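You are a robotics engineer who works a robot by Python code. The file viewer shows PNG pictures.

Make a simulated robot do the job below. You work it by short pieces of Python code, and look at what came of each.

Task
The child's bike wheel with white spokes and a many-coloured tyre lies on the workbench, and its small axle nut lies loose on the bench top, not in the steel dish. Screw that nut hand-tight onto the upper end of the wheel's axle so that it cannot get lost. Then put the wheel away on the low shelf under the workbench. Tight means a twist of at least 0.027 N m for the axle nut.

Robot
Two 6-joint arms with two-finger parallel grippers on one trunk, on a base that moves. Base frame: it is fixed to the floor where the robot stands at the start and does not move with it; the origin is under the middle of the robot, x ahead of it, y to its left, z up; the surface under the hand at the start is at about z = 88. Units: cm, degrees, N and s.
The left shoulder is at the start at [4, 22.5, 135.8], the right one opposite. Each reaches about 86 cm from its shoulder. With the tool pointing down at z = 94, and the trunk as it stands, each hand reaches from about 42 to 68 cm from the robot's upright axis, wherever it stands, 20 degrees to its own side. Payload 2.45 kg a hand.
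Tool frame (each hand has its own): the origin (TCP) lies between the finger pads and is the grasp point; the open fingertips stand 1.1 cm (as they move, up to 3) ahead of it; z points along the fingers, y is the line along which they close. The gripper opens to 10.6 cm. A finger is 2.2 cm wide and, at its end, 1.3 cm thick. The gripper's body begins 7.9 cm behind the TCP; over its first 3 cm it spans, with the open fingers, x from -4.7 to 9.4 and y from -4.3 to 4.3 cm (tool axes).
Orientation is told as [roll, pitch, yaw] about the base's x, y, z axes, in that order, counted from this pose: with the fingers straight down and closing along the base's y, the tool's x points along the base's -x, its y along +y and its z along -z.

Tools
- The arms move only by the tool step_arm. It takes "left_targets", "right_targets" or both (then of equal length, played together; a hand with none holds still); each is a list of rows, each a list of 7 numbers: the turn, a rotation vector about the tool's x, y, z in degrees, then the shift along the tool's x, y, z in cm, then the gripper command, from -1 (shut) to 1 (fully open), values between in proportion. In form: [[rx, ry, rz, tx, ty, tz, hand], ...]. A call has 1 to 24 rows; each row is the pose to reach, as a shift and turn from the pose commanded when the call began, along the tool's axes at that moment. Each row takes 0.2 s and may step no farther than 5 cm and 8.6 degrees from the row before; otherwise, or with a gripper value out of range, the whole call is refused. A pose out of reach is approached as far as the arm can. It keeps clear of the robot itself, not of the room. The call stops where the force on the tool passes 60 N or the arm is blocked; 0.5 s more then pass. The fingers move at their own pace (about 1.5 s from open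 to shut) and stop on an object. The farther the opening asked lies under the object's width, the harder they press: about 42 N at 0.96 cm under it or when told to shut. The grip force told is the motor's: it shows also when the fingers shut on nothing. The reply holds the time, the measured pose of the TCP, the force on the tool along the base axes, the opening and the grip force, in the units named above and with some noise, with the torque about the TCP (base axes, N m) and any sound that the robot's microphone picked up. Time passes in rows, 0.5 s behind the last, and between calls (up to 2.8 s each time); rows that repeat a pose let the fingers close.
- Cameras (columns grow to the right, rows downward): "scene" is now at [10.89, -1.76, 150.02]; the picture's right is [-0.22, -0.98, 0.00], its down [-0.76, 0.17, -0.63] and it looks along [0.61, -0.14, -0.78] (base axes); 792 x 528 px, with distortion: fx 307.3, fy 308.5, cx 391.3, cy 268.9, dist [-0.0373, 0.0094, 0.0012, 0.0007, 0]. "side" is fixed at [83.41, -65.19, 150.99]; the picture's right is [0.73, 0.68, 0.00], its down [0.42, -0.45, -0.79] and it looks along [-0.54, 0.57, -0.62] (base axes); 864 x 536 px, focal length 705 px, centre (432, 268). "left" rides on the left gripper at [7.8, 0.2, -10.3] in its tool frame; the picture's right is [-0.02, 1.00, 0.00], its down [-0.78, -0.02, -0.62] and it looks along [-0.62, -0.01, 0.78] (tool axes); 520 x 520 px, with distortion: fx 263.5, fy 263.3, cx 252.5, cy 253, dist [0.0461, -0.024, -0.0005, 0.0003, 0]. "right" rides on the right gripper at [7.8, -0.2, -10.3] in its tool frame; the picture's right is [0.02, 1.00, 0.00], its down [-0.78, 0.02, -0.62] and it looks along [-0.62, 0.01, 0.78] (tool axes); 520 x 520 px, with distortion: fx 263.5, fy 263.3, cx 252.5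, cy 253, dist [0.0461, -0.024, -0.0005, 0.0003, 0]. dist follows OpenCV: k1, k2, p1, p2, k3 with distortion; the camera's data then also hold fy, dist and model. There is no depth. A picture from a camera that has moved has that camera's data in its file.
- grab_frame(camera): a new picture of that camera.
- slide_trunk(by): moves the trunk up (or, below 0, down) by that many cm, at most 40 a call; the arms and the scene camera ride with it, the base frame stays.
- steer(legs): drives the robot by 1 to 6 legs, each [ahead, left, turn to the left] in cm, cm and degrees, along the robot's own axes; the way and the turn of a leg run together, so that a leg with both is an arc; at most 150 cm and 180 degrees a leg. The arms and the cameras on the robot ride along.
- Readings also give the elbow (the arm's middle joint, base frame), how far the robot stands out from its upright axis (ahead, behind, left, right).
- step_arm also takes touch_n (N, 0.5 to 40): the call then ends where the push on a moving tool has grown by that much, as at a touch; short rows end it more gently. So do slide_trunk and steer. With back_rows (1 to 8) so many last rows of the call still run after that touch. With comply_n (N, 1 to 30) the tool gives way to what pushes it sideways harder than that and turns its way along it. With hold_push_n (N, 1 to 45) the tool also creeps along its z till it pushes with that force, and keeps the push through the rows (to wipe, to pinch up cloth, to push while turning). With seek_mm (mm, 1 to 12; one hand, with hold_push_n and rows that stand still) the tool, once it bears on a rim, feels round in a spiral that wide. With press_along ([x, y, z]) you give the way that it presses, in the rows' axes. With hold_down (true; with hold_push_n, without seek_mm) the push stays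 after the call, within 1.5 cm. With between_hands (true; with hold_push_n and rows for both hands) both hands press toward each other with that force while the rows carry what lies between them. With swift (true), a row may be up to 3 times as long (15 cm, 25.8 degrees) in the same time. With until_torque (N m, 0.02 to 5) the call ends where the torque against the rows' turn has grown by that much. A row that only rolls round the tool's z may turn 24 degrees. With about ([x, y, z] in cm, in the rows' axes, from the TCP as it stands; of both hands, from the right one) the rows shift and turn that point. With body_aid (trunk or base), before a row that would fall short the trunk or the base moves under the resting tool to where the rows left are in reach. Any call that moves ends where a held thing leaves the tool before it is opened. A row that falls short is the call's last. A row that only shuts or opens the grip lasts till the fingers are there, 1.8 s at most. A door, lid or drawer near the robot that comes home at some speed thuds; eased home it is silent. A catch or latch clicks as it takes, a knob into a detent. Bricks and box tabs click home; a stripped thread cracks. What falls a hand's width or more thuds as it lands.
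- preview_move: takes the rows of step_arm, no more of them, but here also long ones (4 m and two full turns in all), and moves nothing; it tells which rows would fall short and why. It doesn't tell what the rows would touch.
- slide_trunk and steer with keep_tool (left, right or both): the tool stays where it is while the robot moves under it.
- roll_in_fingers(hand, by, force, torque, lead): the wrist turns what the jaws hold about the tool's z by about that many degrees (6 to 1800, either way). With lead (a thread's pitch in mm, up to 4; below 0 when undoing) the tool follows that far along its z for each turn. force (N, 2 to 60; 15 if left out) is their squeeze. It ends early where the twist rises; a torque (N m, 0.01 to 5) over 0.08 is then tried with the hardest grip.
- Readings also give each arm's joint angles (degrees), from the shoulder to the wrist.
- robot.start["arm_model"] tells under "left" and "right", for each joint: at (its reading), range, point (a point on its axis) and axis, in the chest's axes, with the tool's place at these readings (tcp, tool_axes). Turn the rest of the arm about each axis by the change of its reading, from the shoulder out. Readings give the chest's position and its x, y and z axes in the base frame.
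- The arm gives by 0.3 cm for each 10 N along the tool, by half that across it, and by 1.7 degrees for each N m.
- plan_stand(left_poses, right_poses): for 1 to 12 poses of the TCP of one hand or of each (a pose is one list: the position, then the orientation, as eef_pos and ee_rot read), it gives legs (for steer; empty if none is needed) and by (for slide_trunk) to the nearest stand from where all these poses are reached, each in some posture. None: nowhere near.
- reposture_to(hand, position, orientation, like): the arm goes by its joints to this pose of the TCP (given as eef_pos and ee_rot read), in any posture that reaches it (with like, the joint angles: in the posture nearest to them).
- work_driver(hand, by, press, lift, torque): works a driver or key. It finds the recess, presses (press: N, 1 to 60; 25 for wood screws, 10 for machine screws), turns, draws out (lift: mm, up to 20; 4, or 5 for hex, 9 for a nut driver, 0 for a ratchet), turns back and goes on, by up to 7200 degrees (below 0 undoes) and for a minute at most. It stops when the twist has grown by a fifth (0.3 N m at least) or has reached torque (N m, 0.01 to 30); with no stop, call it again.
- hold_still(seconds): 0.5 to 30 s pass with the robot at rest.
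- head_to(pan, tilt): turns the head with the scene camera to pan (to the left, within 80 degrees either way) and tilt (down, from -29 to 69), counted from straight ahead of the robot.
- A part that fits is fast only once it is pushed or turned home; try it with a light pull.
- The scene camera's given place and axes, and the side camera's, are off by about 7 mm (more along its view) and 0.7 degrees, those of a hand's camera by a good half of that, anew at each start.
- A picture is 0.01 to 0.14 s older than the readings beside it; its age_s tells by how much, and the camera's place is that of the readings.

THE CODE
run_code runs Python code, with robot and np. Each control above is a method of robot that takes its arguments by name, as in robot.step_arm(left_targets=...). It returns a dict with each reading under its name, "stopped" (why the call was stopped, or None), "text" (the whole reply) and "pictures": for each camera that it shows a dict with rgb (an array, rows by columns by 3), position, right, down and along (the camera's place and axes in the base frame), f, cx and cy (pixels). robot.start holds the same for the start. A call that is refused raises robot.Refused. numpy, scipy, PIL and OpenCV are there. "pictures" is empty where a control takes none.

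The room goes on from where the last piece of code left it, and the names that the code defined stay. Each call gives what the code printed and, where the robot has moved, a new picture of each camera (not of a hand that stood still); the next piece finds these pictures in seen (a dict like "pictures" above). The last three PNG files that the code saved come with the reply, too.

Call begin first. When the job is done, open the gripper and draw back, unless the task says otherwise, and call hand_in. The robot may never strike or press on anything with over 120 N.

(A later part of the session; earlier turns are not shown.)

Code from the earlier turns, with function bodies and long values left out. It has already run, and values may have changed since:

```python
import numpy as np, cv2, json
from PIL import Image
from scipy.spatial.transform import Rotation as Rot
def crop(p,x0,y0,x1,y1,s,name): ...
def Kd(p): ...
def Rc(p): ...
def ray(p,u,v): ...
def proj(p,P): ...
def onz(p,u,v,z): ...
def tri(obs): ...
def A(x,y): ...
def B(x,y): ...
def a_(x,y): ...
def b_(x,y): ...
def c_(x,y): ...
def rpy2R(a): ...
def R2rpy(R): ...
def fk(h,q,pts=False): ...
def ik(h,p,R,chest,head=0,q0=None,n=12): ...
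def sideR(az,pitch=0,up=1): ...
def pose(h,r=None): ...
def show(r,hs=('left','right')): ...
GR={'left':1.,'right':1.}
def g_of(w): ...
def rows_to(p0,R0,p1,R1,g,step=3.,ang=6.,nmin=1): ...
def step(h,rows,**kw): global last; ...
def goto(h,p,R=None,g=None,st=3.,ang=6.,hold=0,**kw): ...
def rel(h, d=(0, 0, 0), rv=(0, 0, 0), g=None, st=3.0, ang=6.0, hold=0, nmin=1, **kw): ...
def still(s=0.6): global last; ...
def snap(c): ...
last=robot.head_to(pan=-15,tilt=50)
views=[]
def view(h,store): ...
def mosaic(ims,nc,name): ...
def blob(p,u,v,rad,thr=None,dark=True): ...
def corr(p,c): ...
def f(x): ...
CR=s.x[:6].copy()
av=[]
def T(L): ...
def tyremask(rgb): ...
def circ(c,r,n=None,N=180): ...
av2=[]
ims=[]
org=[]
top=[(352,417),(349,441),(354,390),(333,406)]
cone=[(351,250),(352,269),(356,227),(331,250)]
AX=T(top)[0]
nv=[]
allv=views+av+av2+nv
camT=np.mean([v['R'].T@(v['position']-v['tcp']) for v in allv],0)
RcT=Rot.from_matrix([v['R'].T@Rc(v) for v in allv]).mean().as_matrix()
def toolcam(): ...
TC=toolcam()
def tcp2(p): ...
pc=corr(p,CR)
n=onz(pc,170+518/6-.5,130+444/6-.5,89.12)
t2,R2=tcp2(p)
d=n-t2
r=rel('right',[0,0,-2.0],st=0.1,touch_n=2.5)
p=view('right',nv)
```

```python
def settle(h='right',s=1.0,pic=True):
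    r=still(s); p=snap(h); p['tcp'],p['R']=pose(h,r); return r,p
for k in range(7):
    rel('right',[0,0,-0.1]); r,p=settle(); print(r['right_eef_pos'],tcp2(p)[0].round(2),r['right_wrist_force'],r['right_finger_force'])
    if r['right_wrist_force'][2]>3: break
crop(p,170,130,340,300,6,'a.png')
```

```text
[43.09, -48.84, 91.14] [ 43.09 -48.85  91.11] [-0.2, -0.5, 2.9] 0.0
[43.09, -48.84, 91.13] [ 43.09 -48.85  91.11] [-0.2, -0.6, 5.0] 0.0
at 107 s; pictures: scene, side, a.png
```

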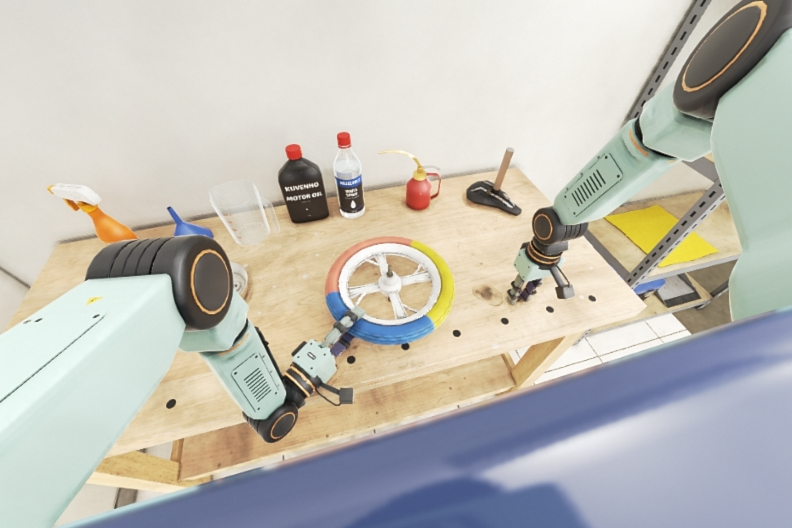

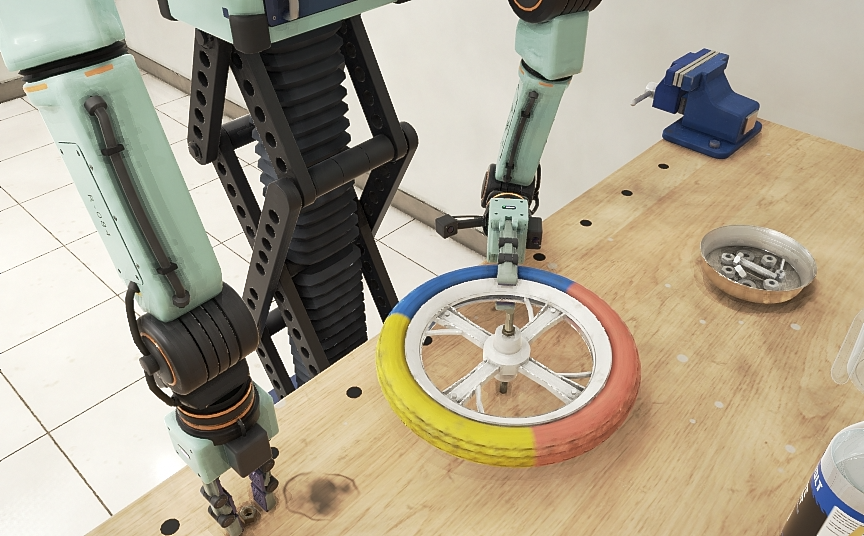

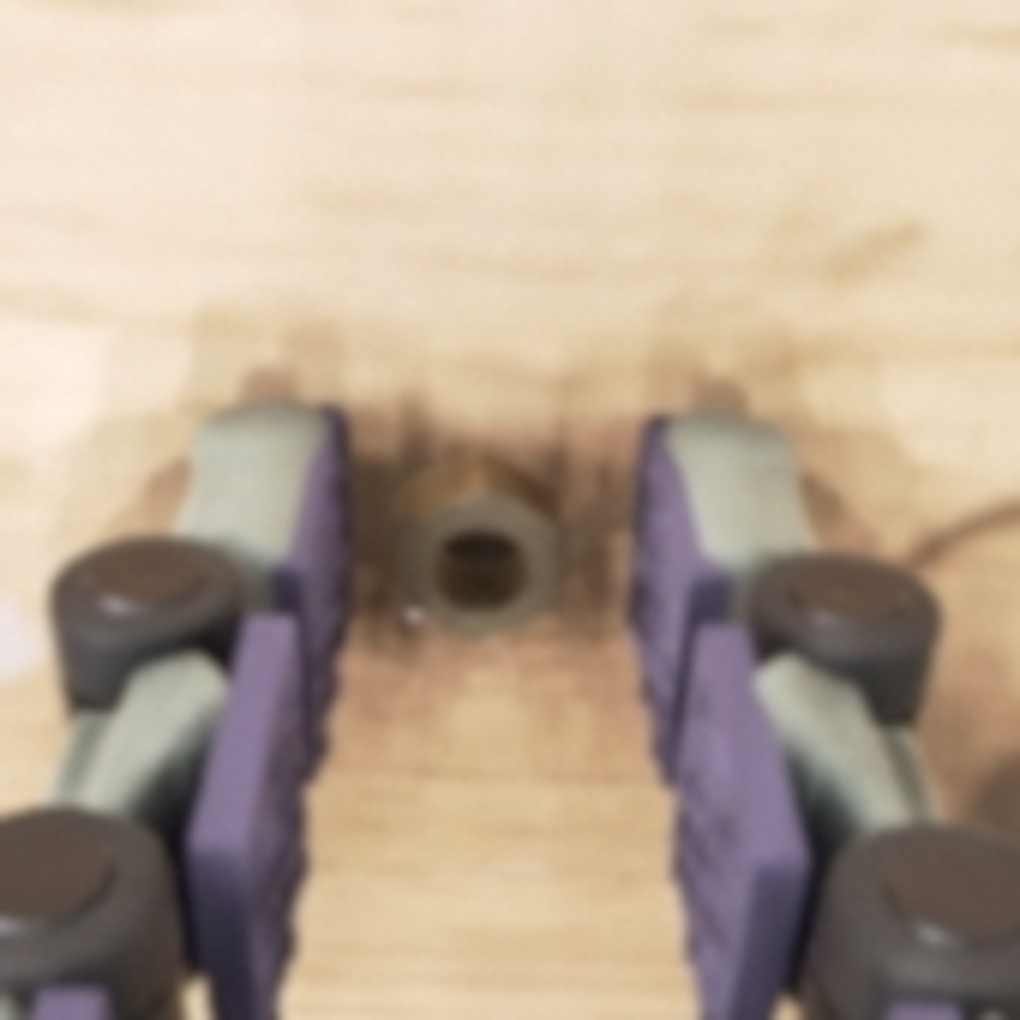

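```python
pc=corr(p,CR); n=onz(pc,249.5,224.2,89.12); t2,R2=tcp2(p); print(n,t2,R2.T@(n-t2))
dt=R2.T@(n-t2); dt[2]=0; d=R2@dt
rel('right',[0,0,0.42]); rel('right',d); r,p=settle(); show(r,['right']); t2,R2=tcp2(p); print(t2,R2rpy(R2))
crop(p,170,130,340,300,6,'a.png'); print(proj(TC,[0,0,t2[2]-89.12]))
```

```text
[ 43.237 -48.959  89.12 ] [ 43.09  -48.851  91.111] [-0.155 -0.104  1.99 ]
t 108.9 stopped: None
  right [43.28, -48.89, 91.22] [-0.3, 0.2, -0.2] F [0.4, -0.3, -0.4] T [0.01, -0.01, 0.0] w 2.65 ff 0.0 q [109.3, 34.1, 0.0, 90.2, -35.4, -19.3, 1.0]
[ 43.279 -48.933  91.275] [-0.329  0.111 -0.13 ]
[251.446 220.224]
at 109 s; pictures: scene, side, a.png
```

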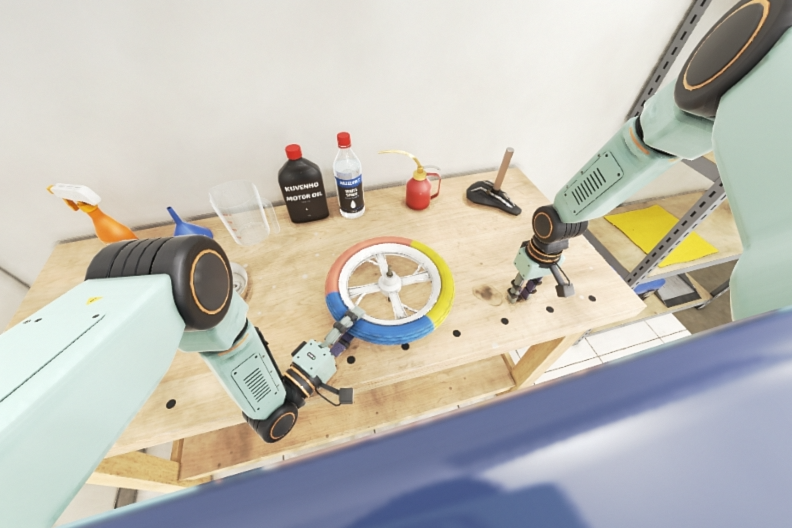

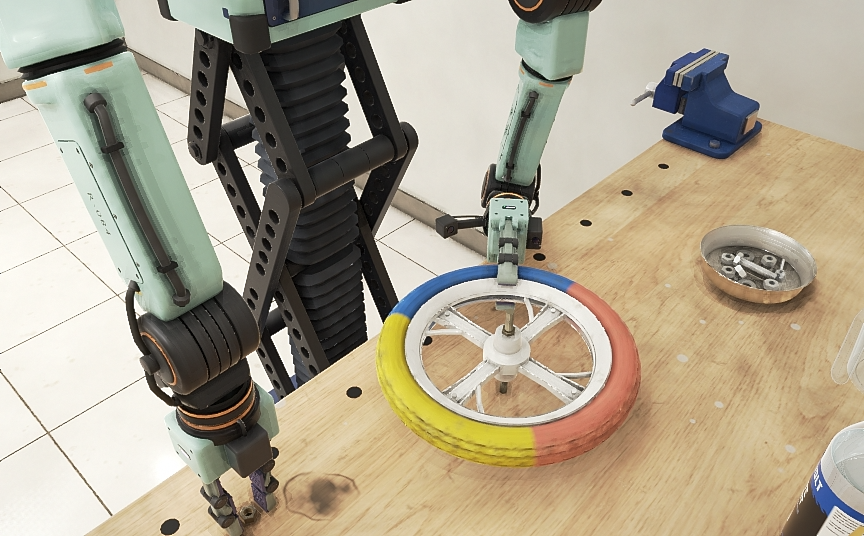

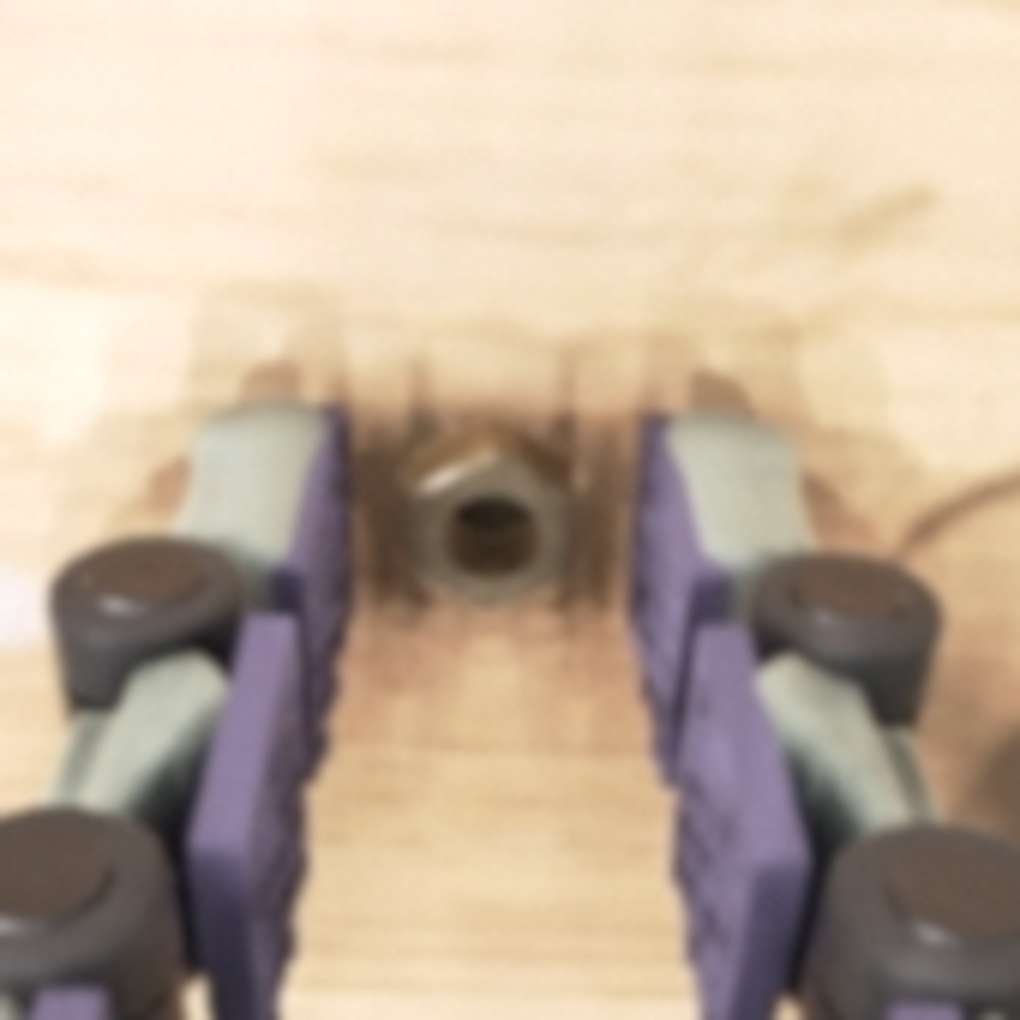

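```python
rel('right',[-0.06,0,0.02])
rows=[[0,0,0,0,0,0,g_of(w)] for w in (2.2,1.85,1.5,1.5,1.15,1.15)]+[[0,0,0,0,0,0,g_of(0.8)]]*3
r=step('right',rows); show(r,['right'])
r,p=settle(); show(r,['right']); crop(p,200,170,305,275,8,'a.png'); print(tcp2(p)[0])
```

```text
t 112.2 stopped: None
  right [43.31, -48.94, 91.11] [-0.2, 0.2, -0.2] F [-0.4, 0.1, -0.1] T [0.02, -0.01, -0.01] w 1.49 ff 24.1 q [109.4, 34.3, 0.0, 90.4, -35.7, -19.3, 1.2]
  > right joints allow a turn about the tool's z of: [170.0, -170.0]
t 113.2 stopped: None
  right [43.32, -48.93, 91.12] [-0.2, 0.2, -0.2] F [-0.3, 0.2, 0.4] T [0.03, 0.0, 0.01] w 1.49 ff 24.1 q [109.4, 34.3, 0.0, 90.4, -35.7, -19.3, 1.2]
[ 43.327 -48.895  91.203]
at 113 s; pictures: scene, right, side, a.png
```

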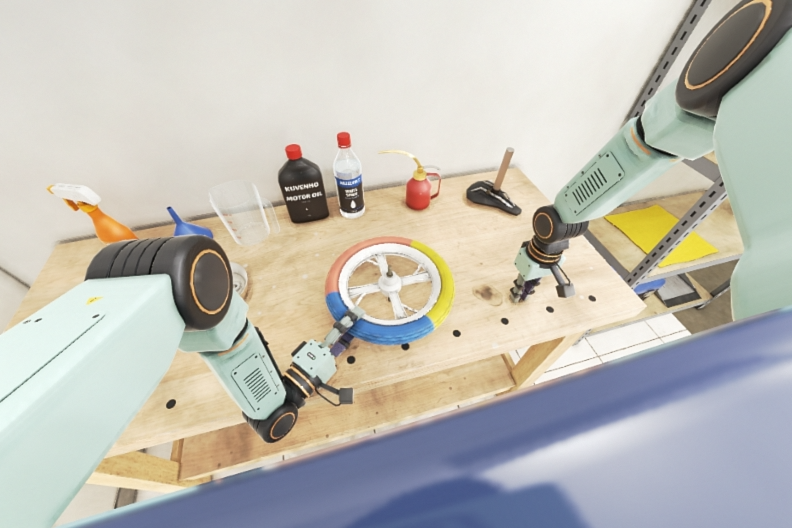

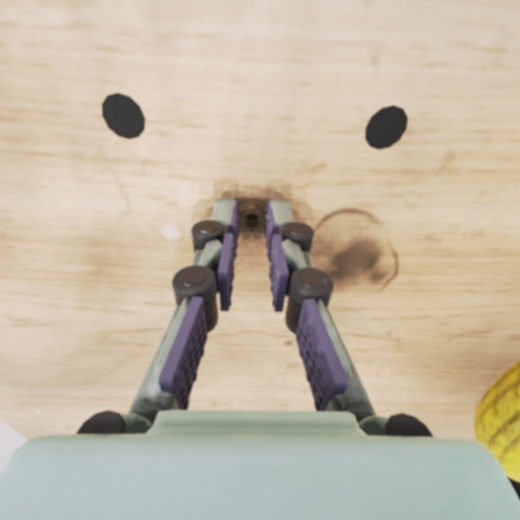

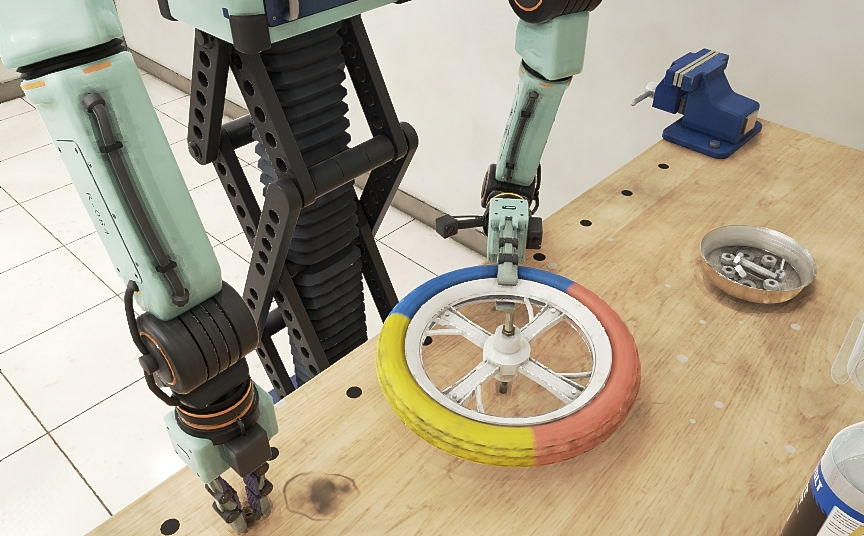

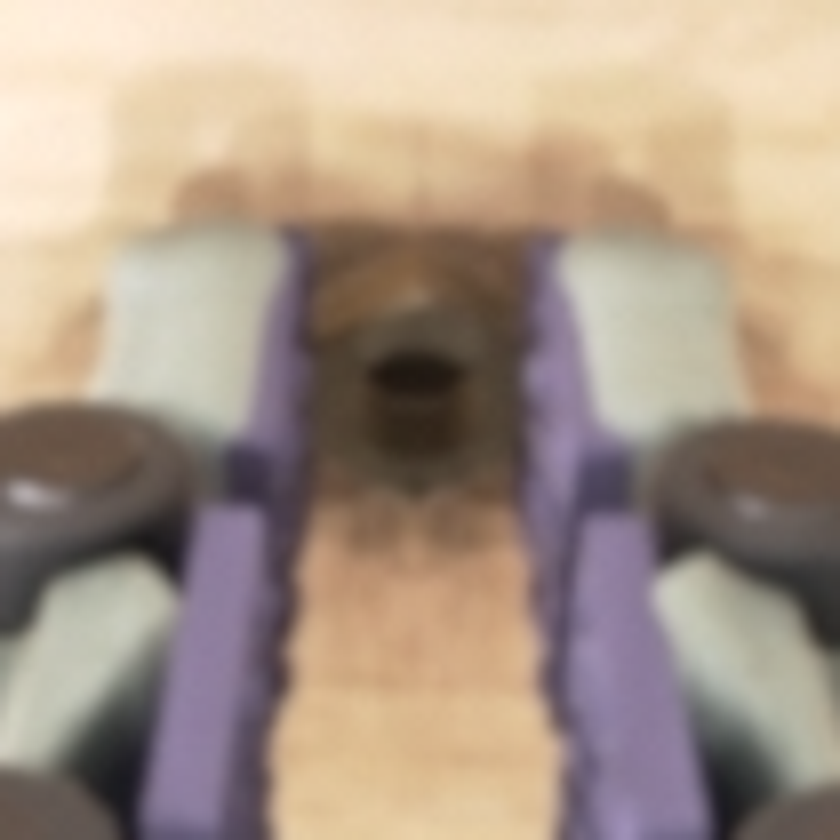

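```python
r=rel('right',[0,0,3],st=1); show(r,['right'])
r=goto('right',[43.3,-48,108],rpy2R([0,0,0])); 
r=goto('right',[AX[0],AX[1],108],rpy2R([0,0,0]),st=2.5); 
r=goto('right',[AX[0],AX[1],104.8],rpy2R([0,0,0]),st=1,hold=1); 
def look(tag=''):
    r,p=settle(); pl=snap('left'); ps=snap('side'); show(r); t2,R2=tcp2(p); print('tcp2',t2,R2rpy(R2))
    a=np.array(Image.fromarray(p['rgb'][170:250,212:292]).resize((640,640),Image.BICUBIC))
    b=np.array(Image.fromarray(np.rot90(pl['rgb'][125:205,140:220],-1)).resize((640,640),Image.BICUBIC))
    c=np.array(Image.fromarray(ps['rgb'][275:355,470:550]).resize((640,640),Image.BICUBIC))
    mosaic([a,b,c],3,'a%s.png'%tag); return r,p,pl,ps
r,p,pl,ps=look()
```

```text
t 114.5 stopped: None
  right [43.26, -48.94, 94.3] [-0.3, 0.2, -0.1] F [-0.1, 0.0, 0.5] T [-0.01, 0.03, -0.01] w 1.49 ff 24.3 q [115.3, 36.7, 0.0, 93.9, -43.0, -22.5, 6.5]
  > right joints allow a turn about the tool's z of: [160.0, -180.0]
t 121.6 stopped: None
  left [43.82, -8.86, 94.49] [-90.0, -0.1, 37.6] F [0.6, -0.7, 0.4] T [-0.02, 0.02, -0.02] w 4.16 ff 39.9 q [77.0, -13.0, 0.0, 90.3, -39.8, 98.1, 79.6]
  right [51.49, -18.66, 104.72] [-0.3, -0.1, -0.3] F [-0.2, 0.5, 0.4] T [0.03, 0.0, -0.01] w 1.49 ff 23.9 q [125.0, -17.4, 0.0, 91.6, 17.8, -33.5, -0.8]
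tcp2 [ 51.483 -18.685 104.913] [-0.145 -0.02  -0.09 ]
at 122 s; pictures: scene, right, side, a.png
```

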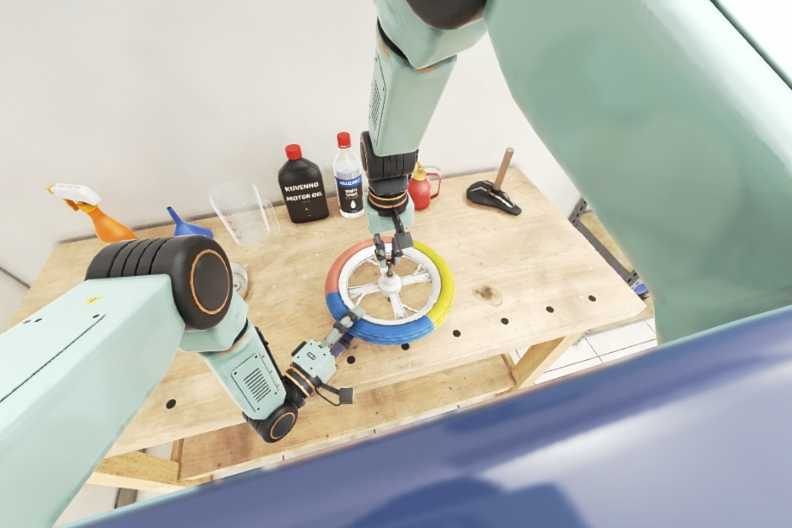

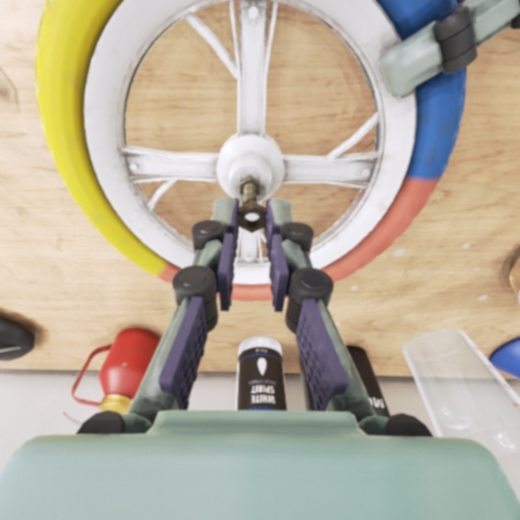

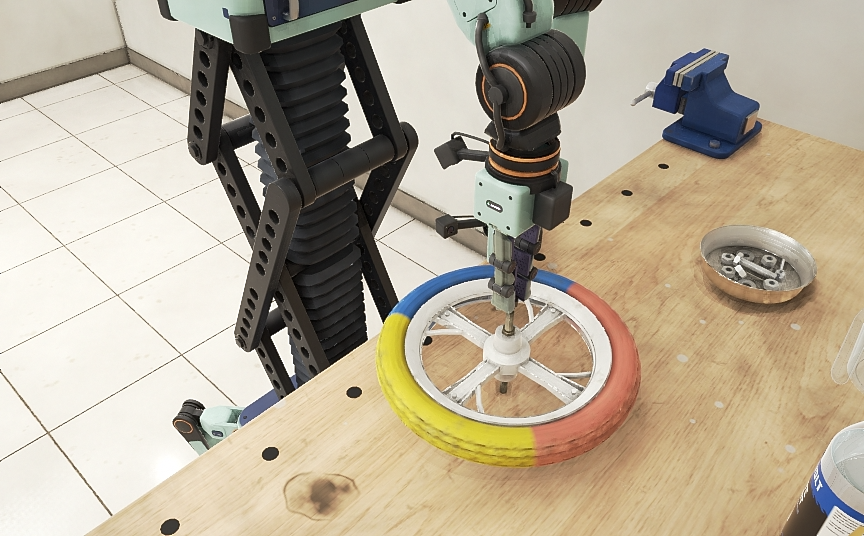

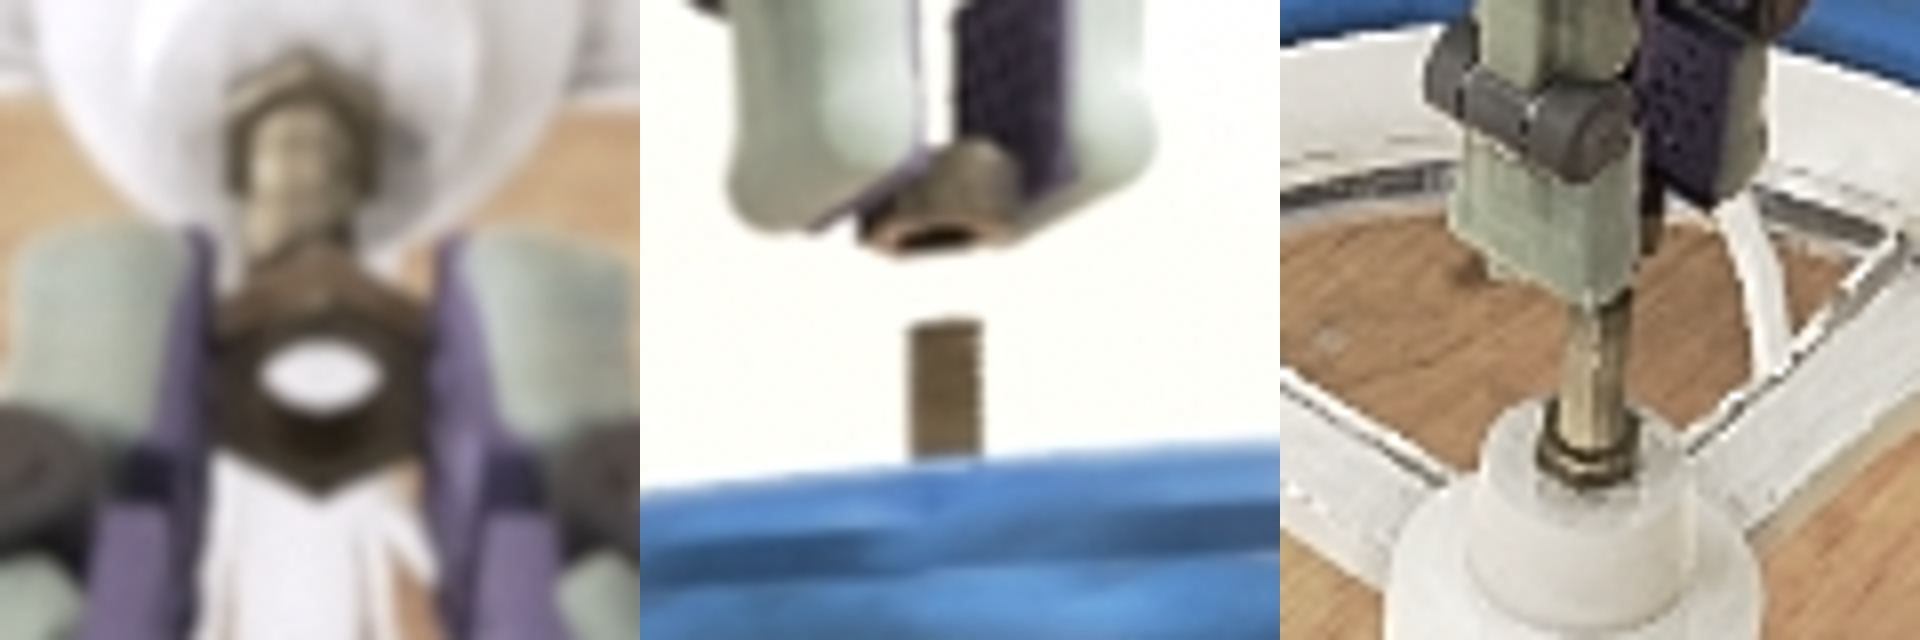

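```python
rel('right',[0.08,-0.16,0])
for k in range(2):
    r=step('right',[[0,0,-8*i,0,0,0,GR['right']] for i in range(1,11)])
    r,p,pl,ps=look(str(k))
```

```text
t 125.6 stopped: None
  left [43.82, -8.86, 94.49] [-90.0, -0.1, 37.6] F [0.1, -0.6, 0.7] T [0.01, 0.01, 0.0] w 4.16 ff 40.2 q [77.0, -13.0, 0.0, 90.3, -39.8, 98.1, 79.6]
  right [51.47, -18.95, 104.74] [0.0, 0.0, 79.9] F [-0.2, 0.4, -0.4] T [-0.01, 0.03, -0.03] w 1.49 ff 23.9 q [125.0, -17.0, 0.0, 91.7, 17.7, -33.4, -81.1]
tcp2 [ 51.458 -18.787 104.82 ] [-0.082  0.004 79.787]
t 129.1 stopped: None
  left [43.82, -8.86, 94.49] [-90.0, -0.1, 37.6] F [1.0, 0.4, -0.4] T [0.0, 0.0, 0.0] w 4.16 ff 39.3 q [77.0, -13.0, 0.0, 90.3, -39.8, 98.1, 79.6]
  right [51.55, -18.69, 104.7] [0.1, -0.1, 159.7] F [-0.1, -0.4, -0.8] T [-0.01, 0.01, 0.01] w 1.49 ff 24.2 q [124.9, -17.1, 0.0, 91.3, 17.5, -33.7, -160.7]
tcp2 [ 51.611 -18.683 104.81 ] [  0.066   0.084 159.801]
at 129 s; pictures: scene, right, side, a0.png, a1.png
```

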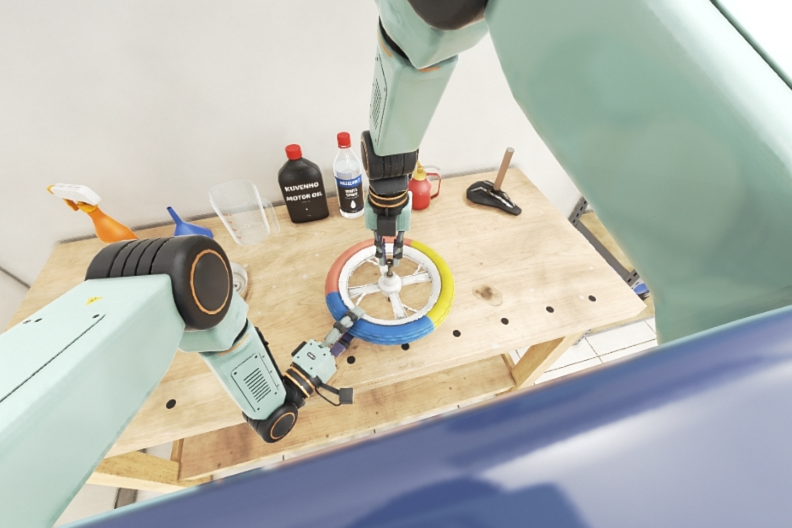

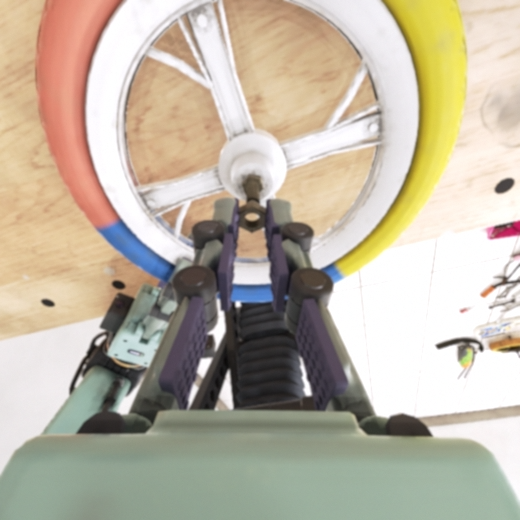

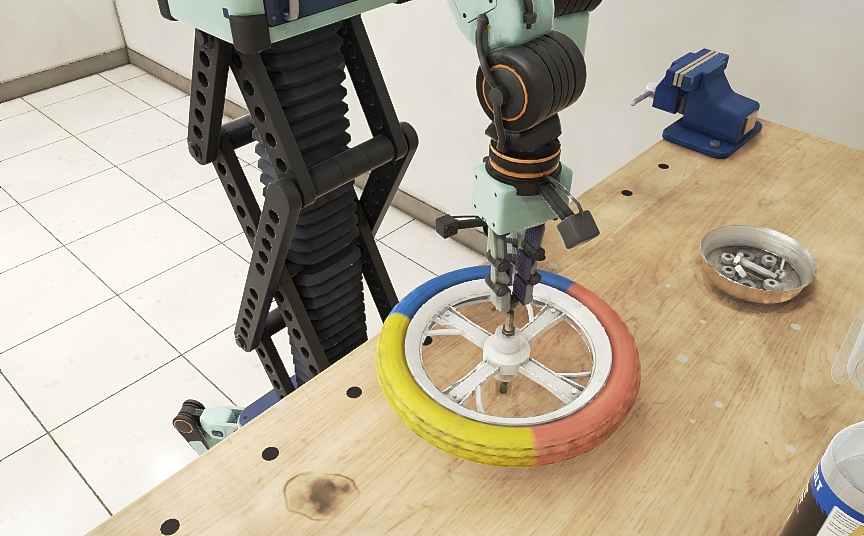

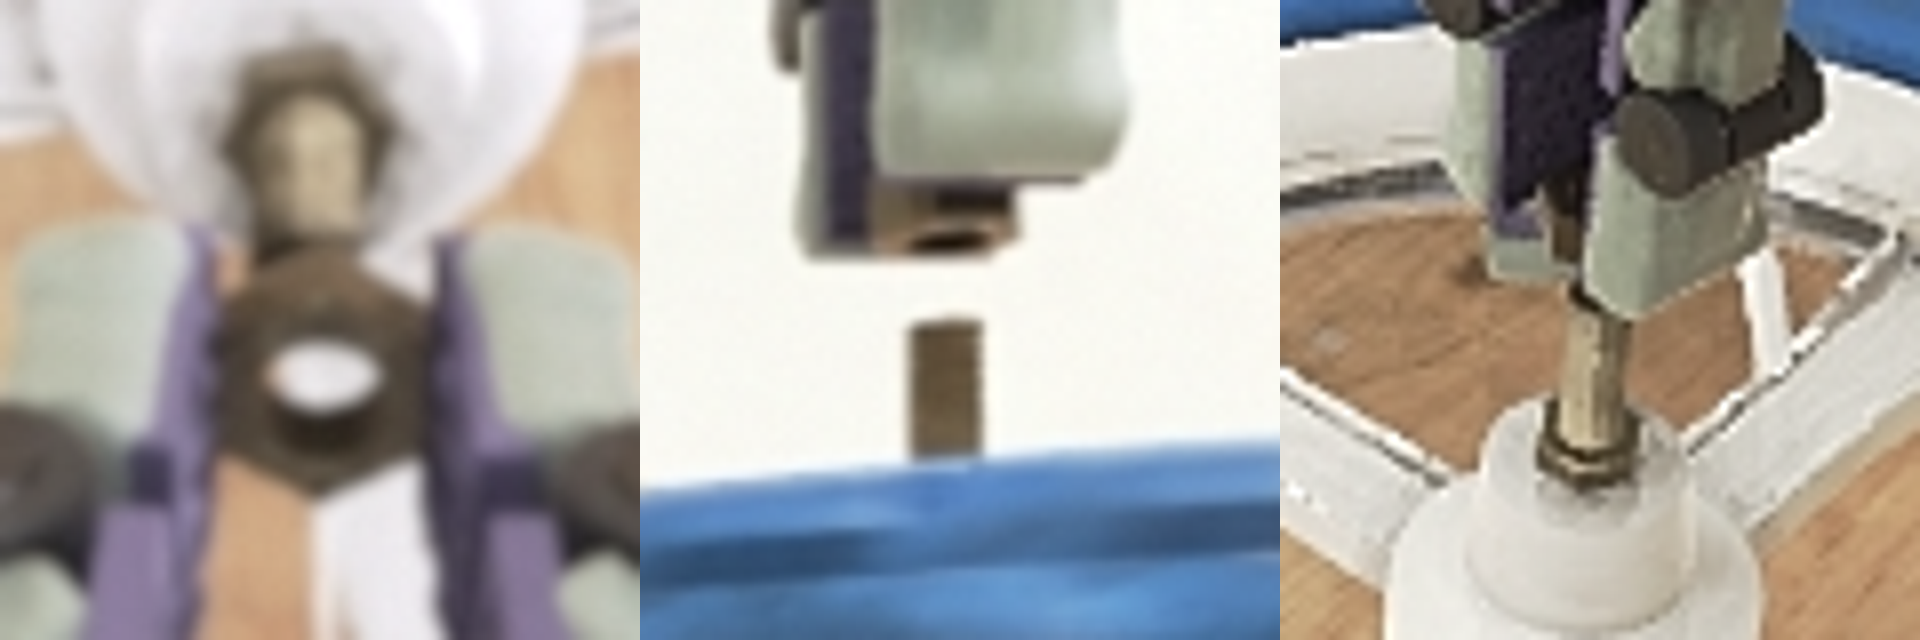

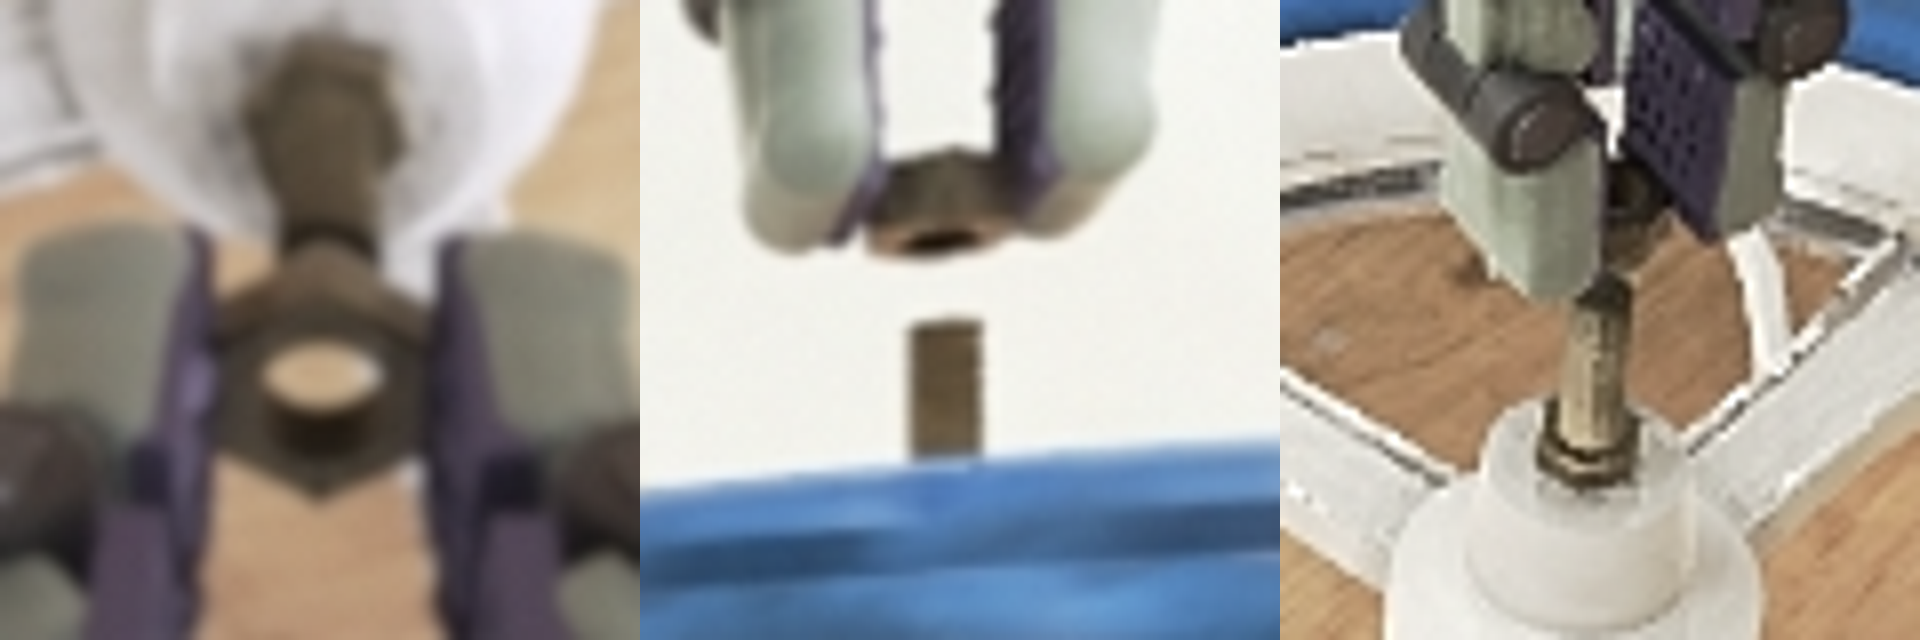

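```python
pc=corr(p,CR); t2,R2=tcp2(p)
ax1=onz(pc,211.5+328/8,169.5+272/8,100.86); ax2=onz(pc,211.5+326/8,169.5+122/8,98.3)
nt=onz(pc,211.5+322/8,169.5+402/8,t2[2]-2.08); print(ax1,ax2,nt,R2.T@(nt-t2))
d=(ax1+ax2)/2-nt; d[2]=0; print(d)
rel('right',d*0.9+[0,0,-0.6]); r,p,pl,ps=look('0')
r=rel('right',[0,0,-0.9],st=0.05,touch_n=2.5); show(r,['right']); r,p,pl,ps=look('1')
```

```text
[ 51.668 -18.775 100.86 ] [ 51.728 -18.791  98.3  ] [ 51.679 -18.727 102.73 ] [0.075 0.015 2.08 ]
[ 0.019 -0.056  0.   ]
t 130.7 stopped: None
  left [43.82, -8.86, 94.49] [-90.0, -0.1, 37.6] F [1.1, -1.4, 0.5] T [-0.02, -0.01, 0.03] w 4.16 ff 39.4 q [77.0, -13.0, 0.0, 90.3, -39.8, 98.1, 79.6]
  right [51.54, -19.0, 104.15] [0.1, -0.1, 159.7] F [-0.1, 0.5, -0.3] T [0.0, 0.0, 0.0] w 1.49 ff 24.0 q [124.0, -16.8, 0.0, 91.1, 17.1, -33.0, -160.6]
tcp2 [ 51.475 -18.912 104.184] [  0.009  -0.023 159.842]
t 133.5 stopped: stopped in row 12 (right hand): the force on the tool changed by as much as was asked; the commanded pose now lies on the row's line, as far along as the tool got
  right [51.53, -18.93, 103.75] [0.1, -0.1, 159.7] F [-0.2, 1.0, 1.7] T [0.02, 0.0, -0.01] w 1.49 ff 24.2 q [123.6, -16.8, 0.0, 91.0, 17.0, -32.7, -160.5]
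  > right joints allow a turn about the tool's z of: [330.0, -10.0]
  > stopped in row 12 (right hand): the force on the tool changed by as much as was asked; the commanded pose now lies on the row's line, as far along as the tool got
t 134.5 stopped: None
  left [43.82, -8.86, 94.49] [-90.0, 0.0, 37.7] F [-0.1, 0.0, 0.4] T [-0.01, 0.03, 0.03] w 4.16 ff 39.8 q [77.0, -13.0, 0.0, 90.2, -39.7, 98.1, 79.6]
  right [51.53, -18.93, 103.75] [0.1, -0.1, 159.7] F [0.0, -0.1, -0.4] T [0.04, 0.05, 0.01] w 1.49 ff 24.1 q [123.5, -16.8, 0.0, 91.0, 17.0, -32.7, -160.5]
tcp2 [ 51.436 -18.884 103.7  ] [  0.066  -0.065 159.799]
at 135 s; pictures: scene, right, side, a0.png, a1.png
```

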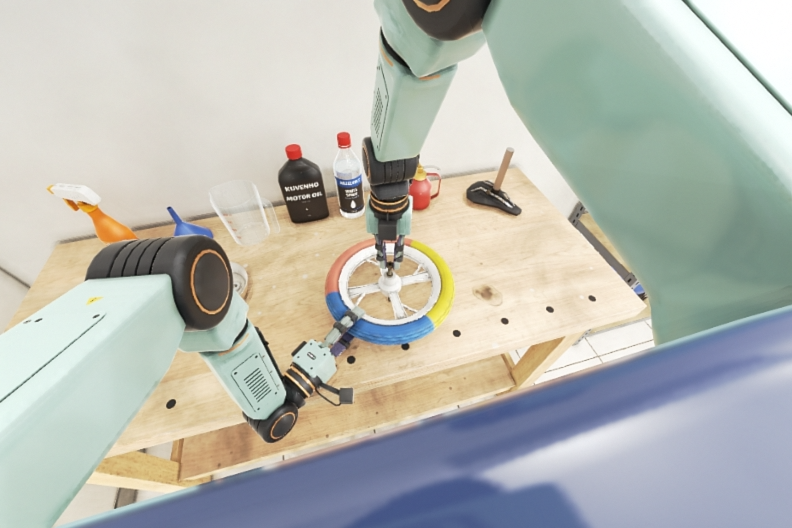

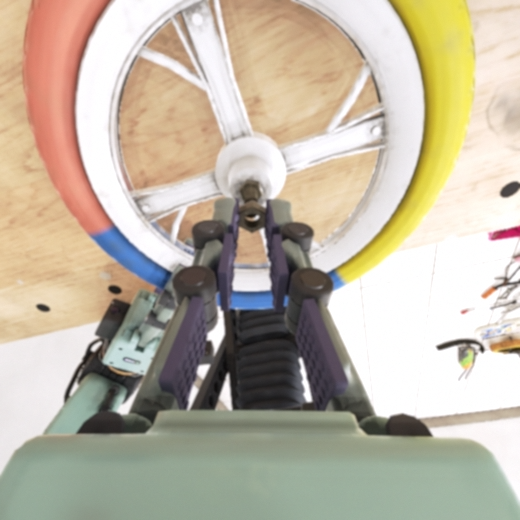

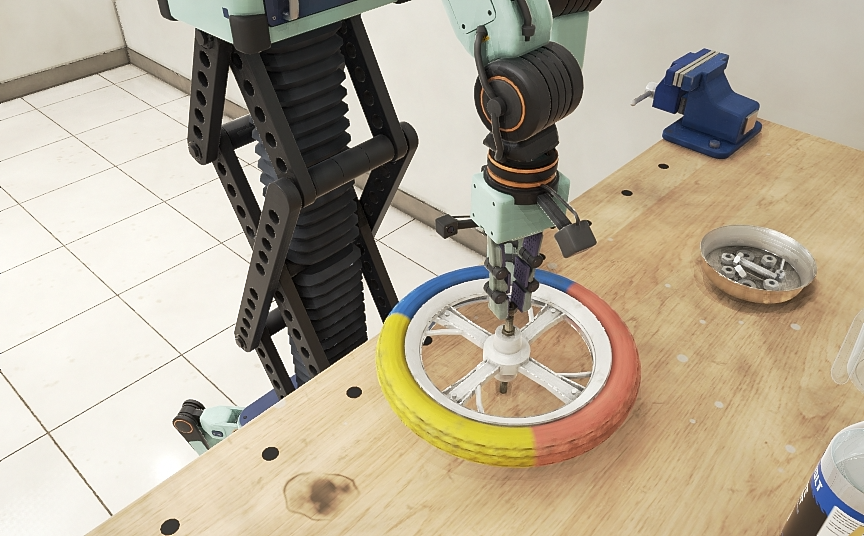

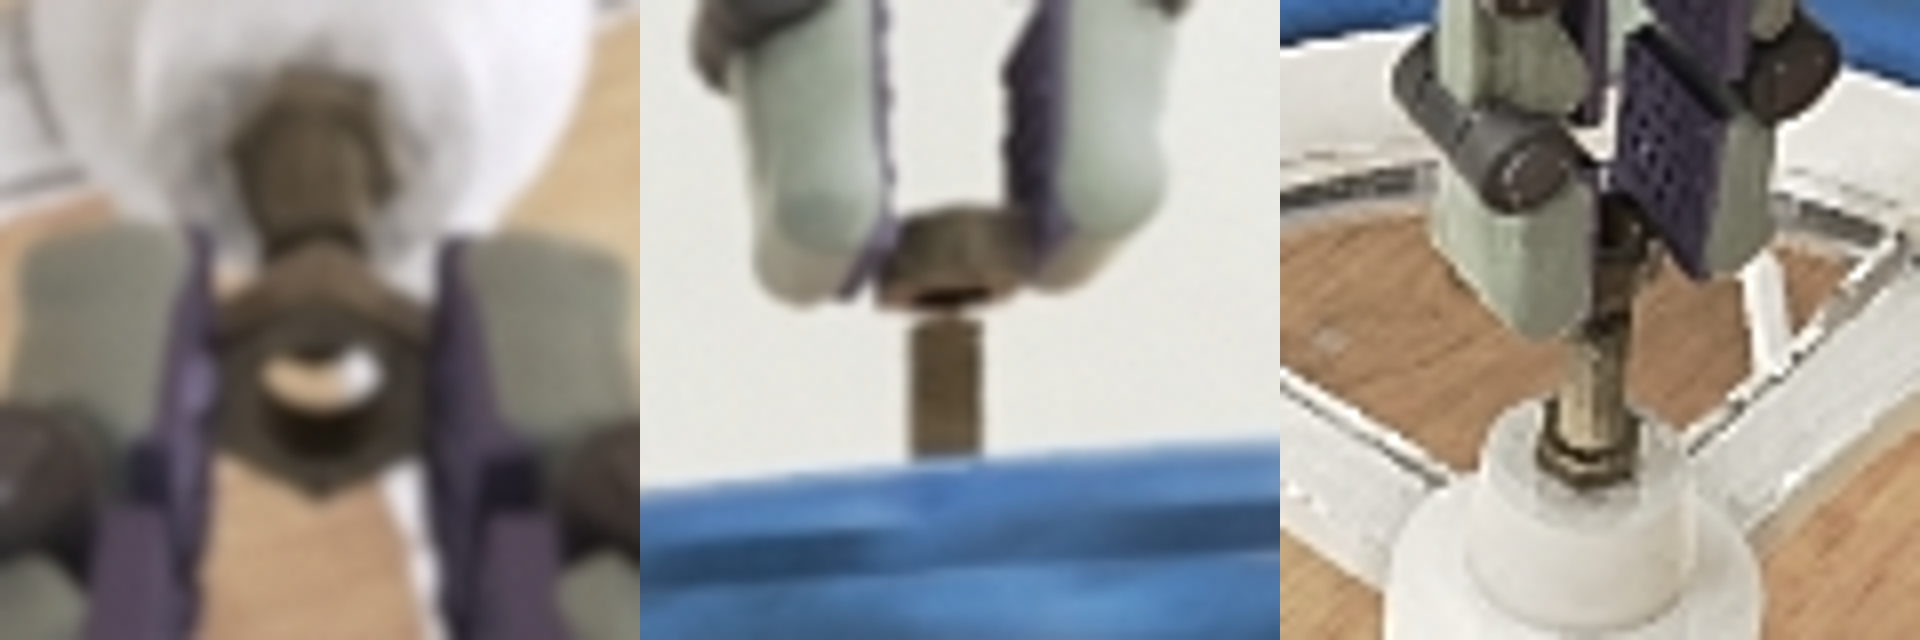

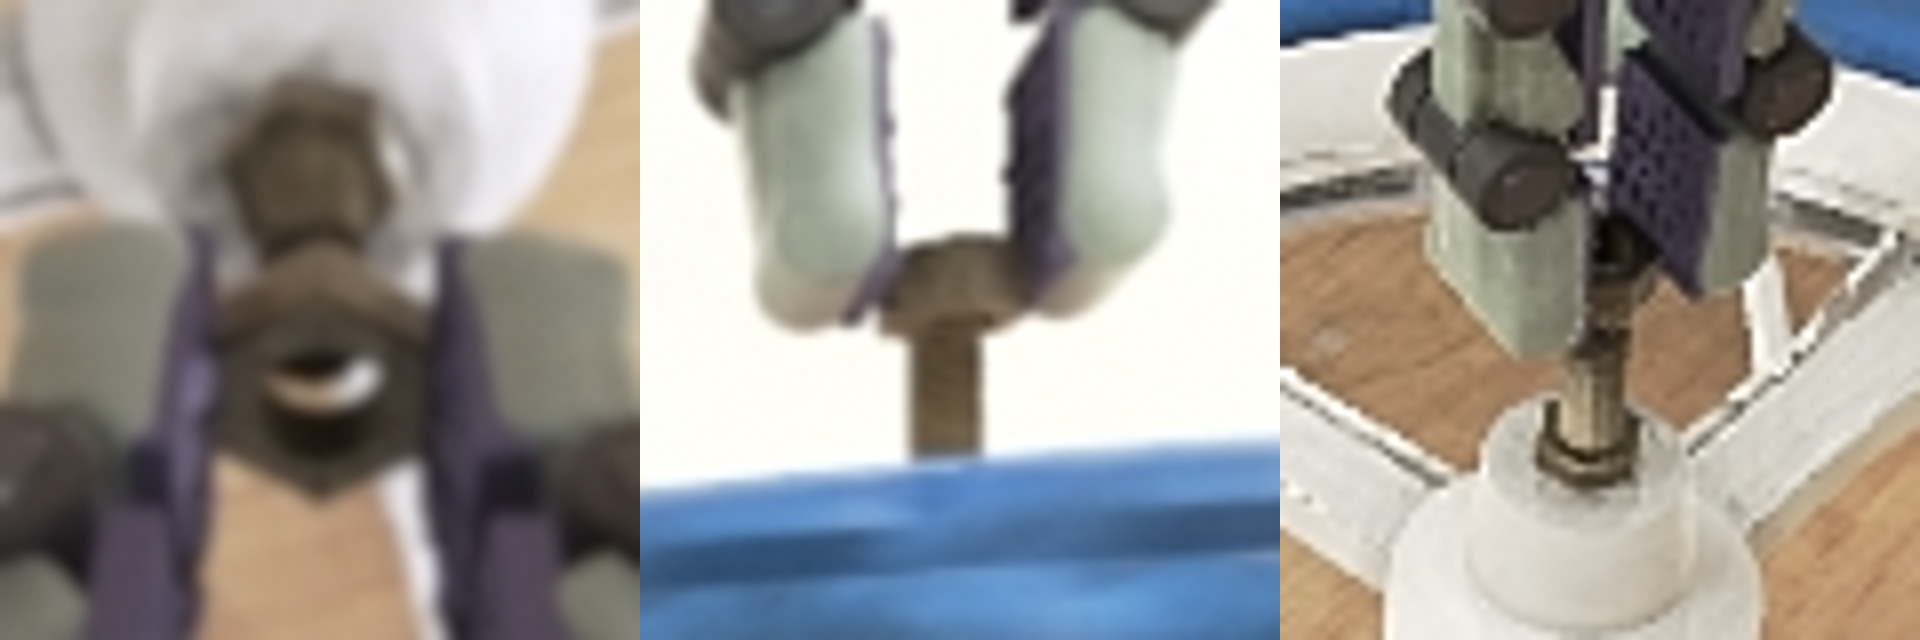

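```python
pc=corr(p,CR); t2,R2=tcp2(p)
ax2=onz(pc,211.5+308/8,169.5+172/8,98.3); print(R2.T@(ax2-t2))
ax1=onz(pc,211.5+314/8,169.5+327/8,100.86); print(R2.T@(ax1-t2))
g=GR['right']
step('right',[[0,0,0,0,0,-0.15,g],[0,0,0,0.06,-0.1,-0.15,g],[0,0,0,0.06,-0.1,-0.15,g]]); r,p,pl,ps=look('0')
```

```text
[ 0.203 -0.095  5.4  ]
[ 0.229 -0.043  2.84 ]
t 136.2 stopped: None
  left [43.82, -8.86, 94.49] [-90.0, 0.0, 37.7] F [0.5, 0.1, -0.1] T [0.01, -0.03, 0.02] w 4.16 ff 39.9 q [77.0, -13.0, 0.0, 90.2, -39.7, 98.1, 79.6]
  right [51.55, -18.93, 104.1] [0.1, -0.1, 159.7] F [-0.8, -0.8, 0.1] T [-0.01, -0.02, -0.03] w 1.49 ff 23.8 q [123.8, -16.9, 0.0, 91.0, 17.2, -32.9, -160.5]
tcp2 [ 51.438 -18.797 104.073] [ -0.007  -0.017 159.823]
at 136 s; pictures: scene, side, a0.png
```

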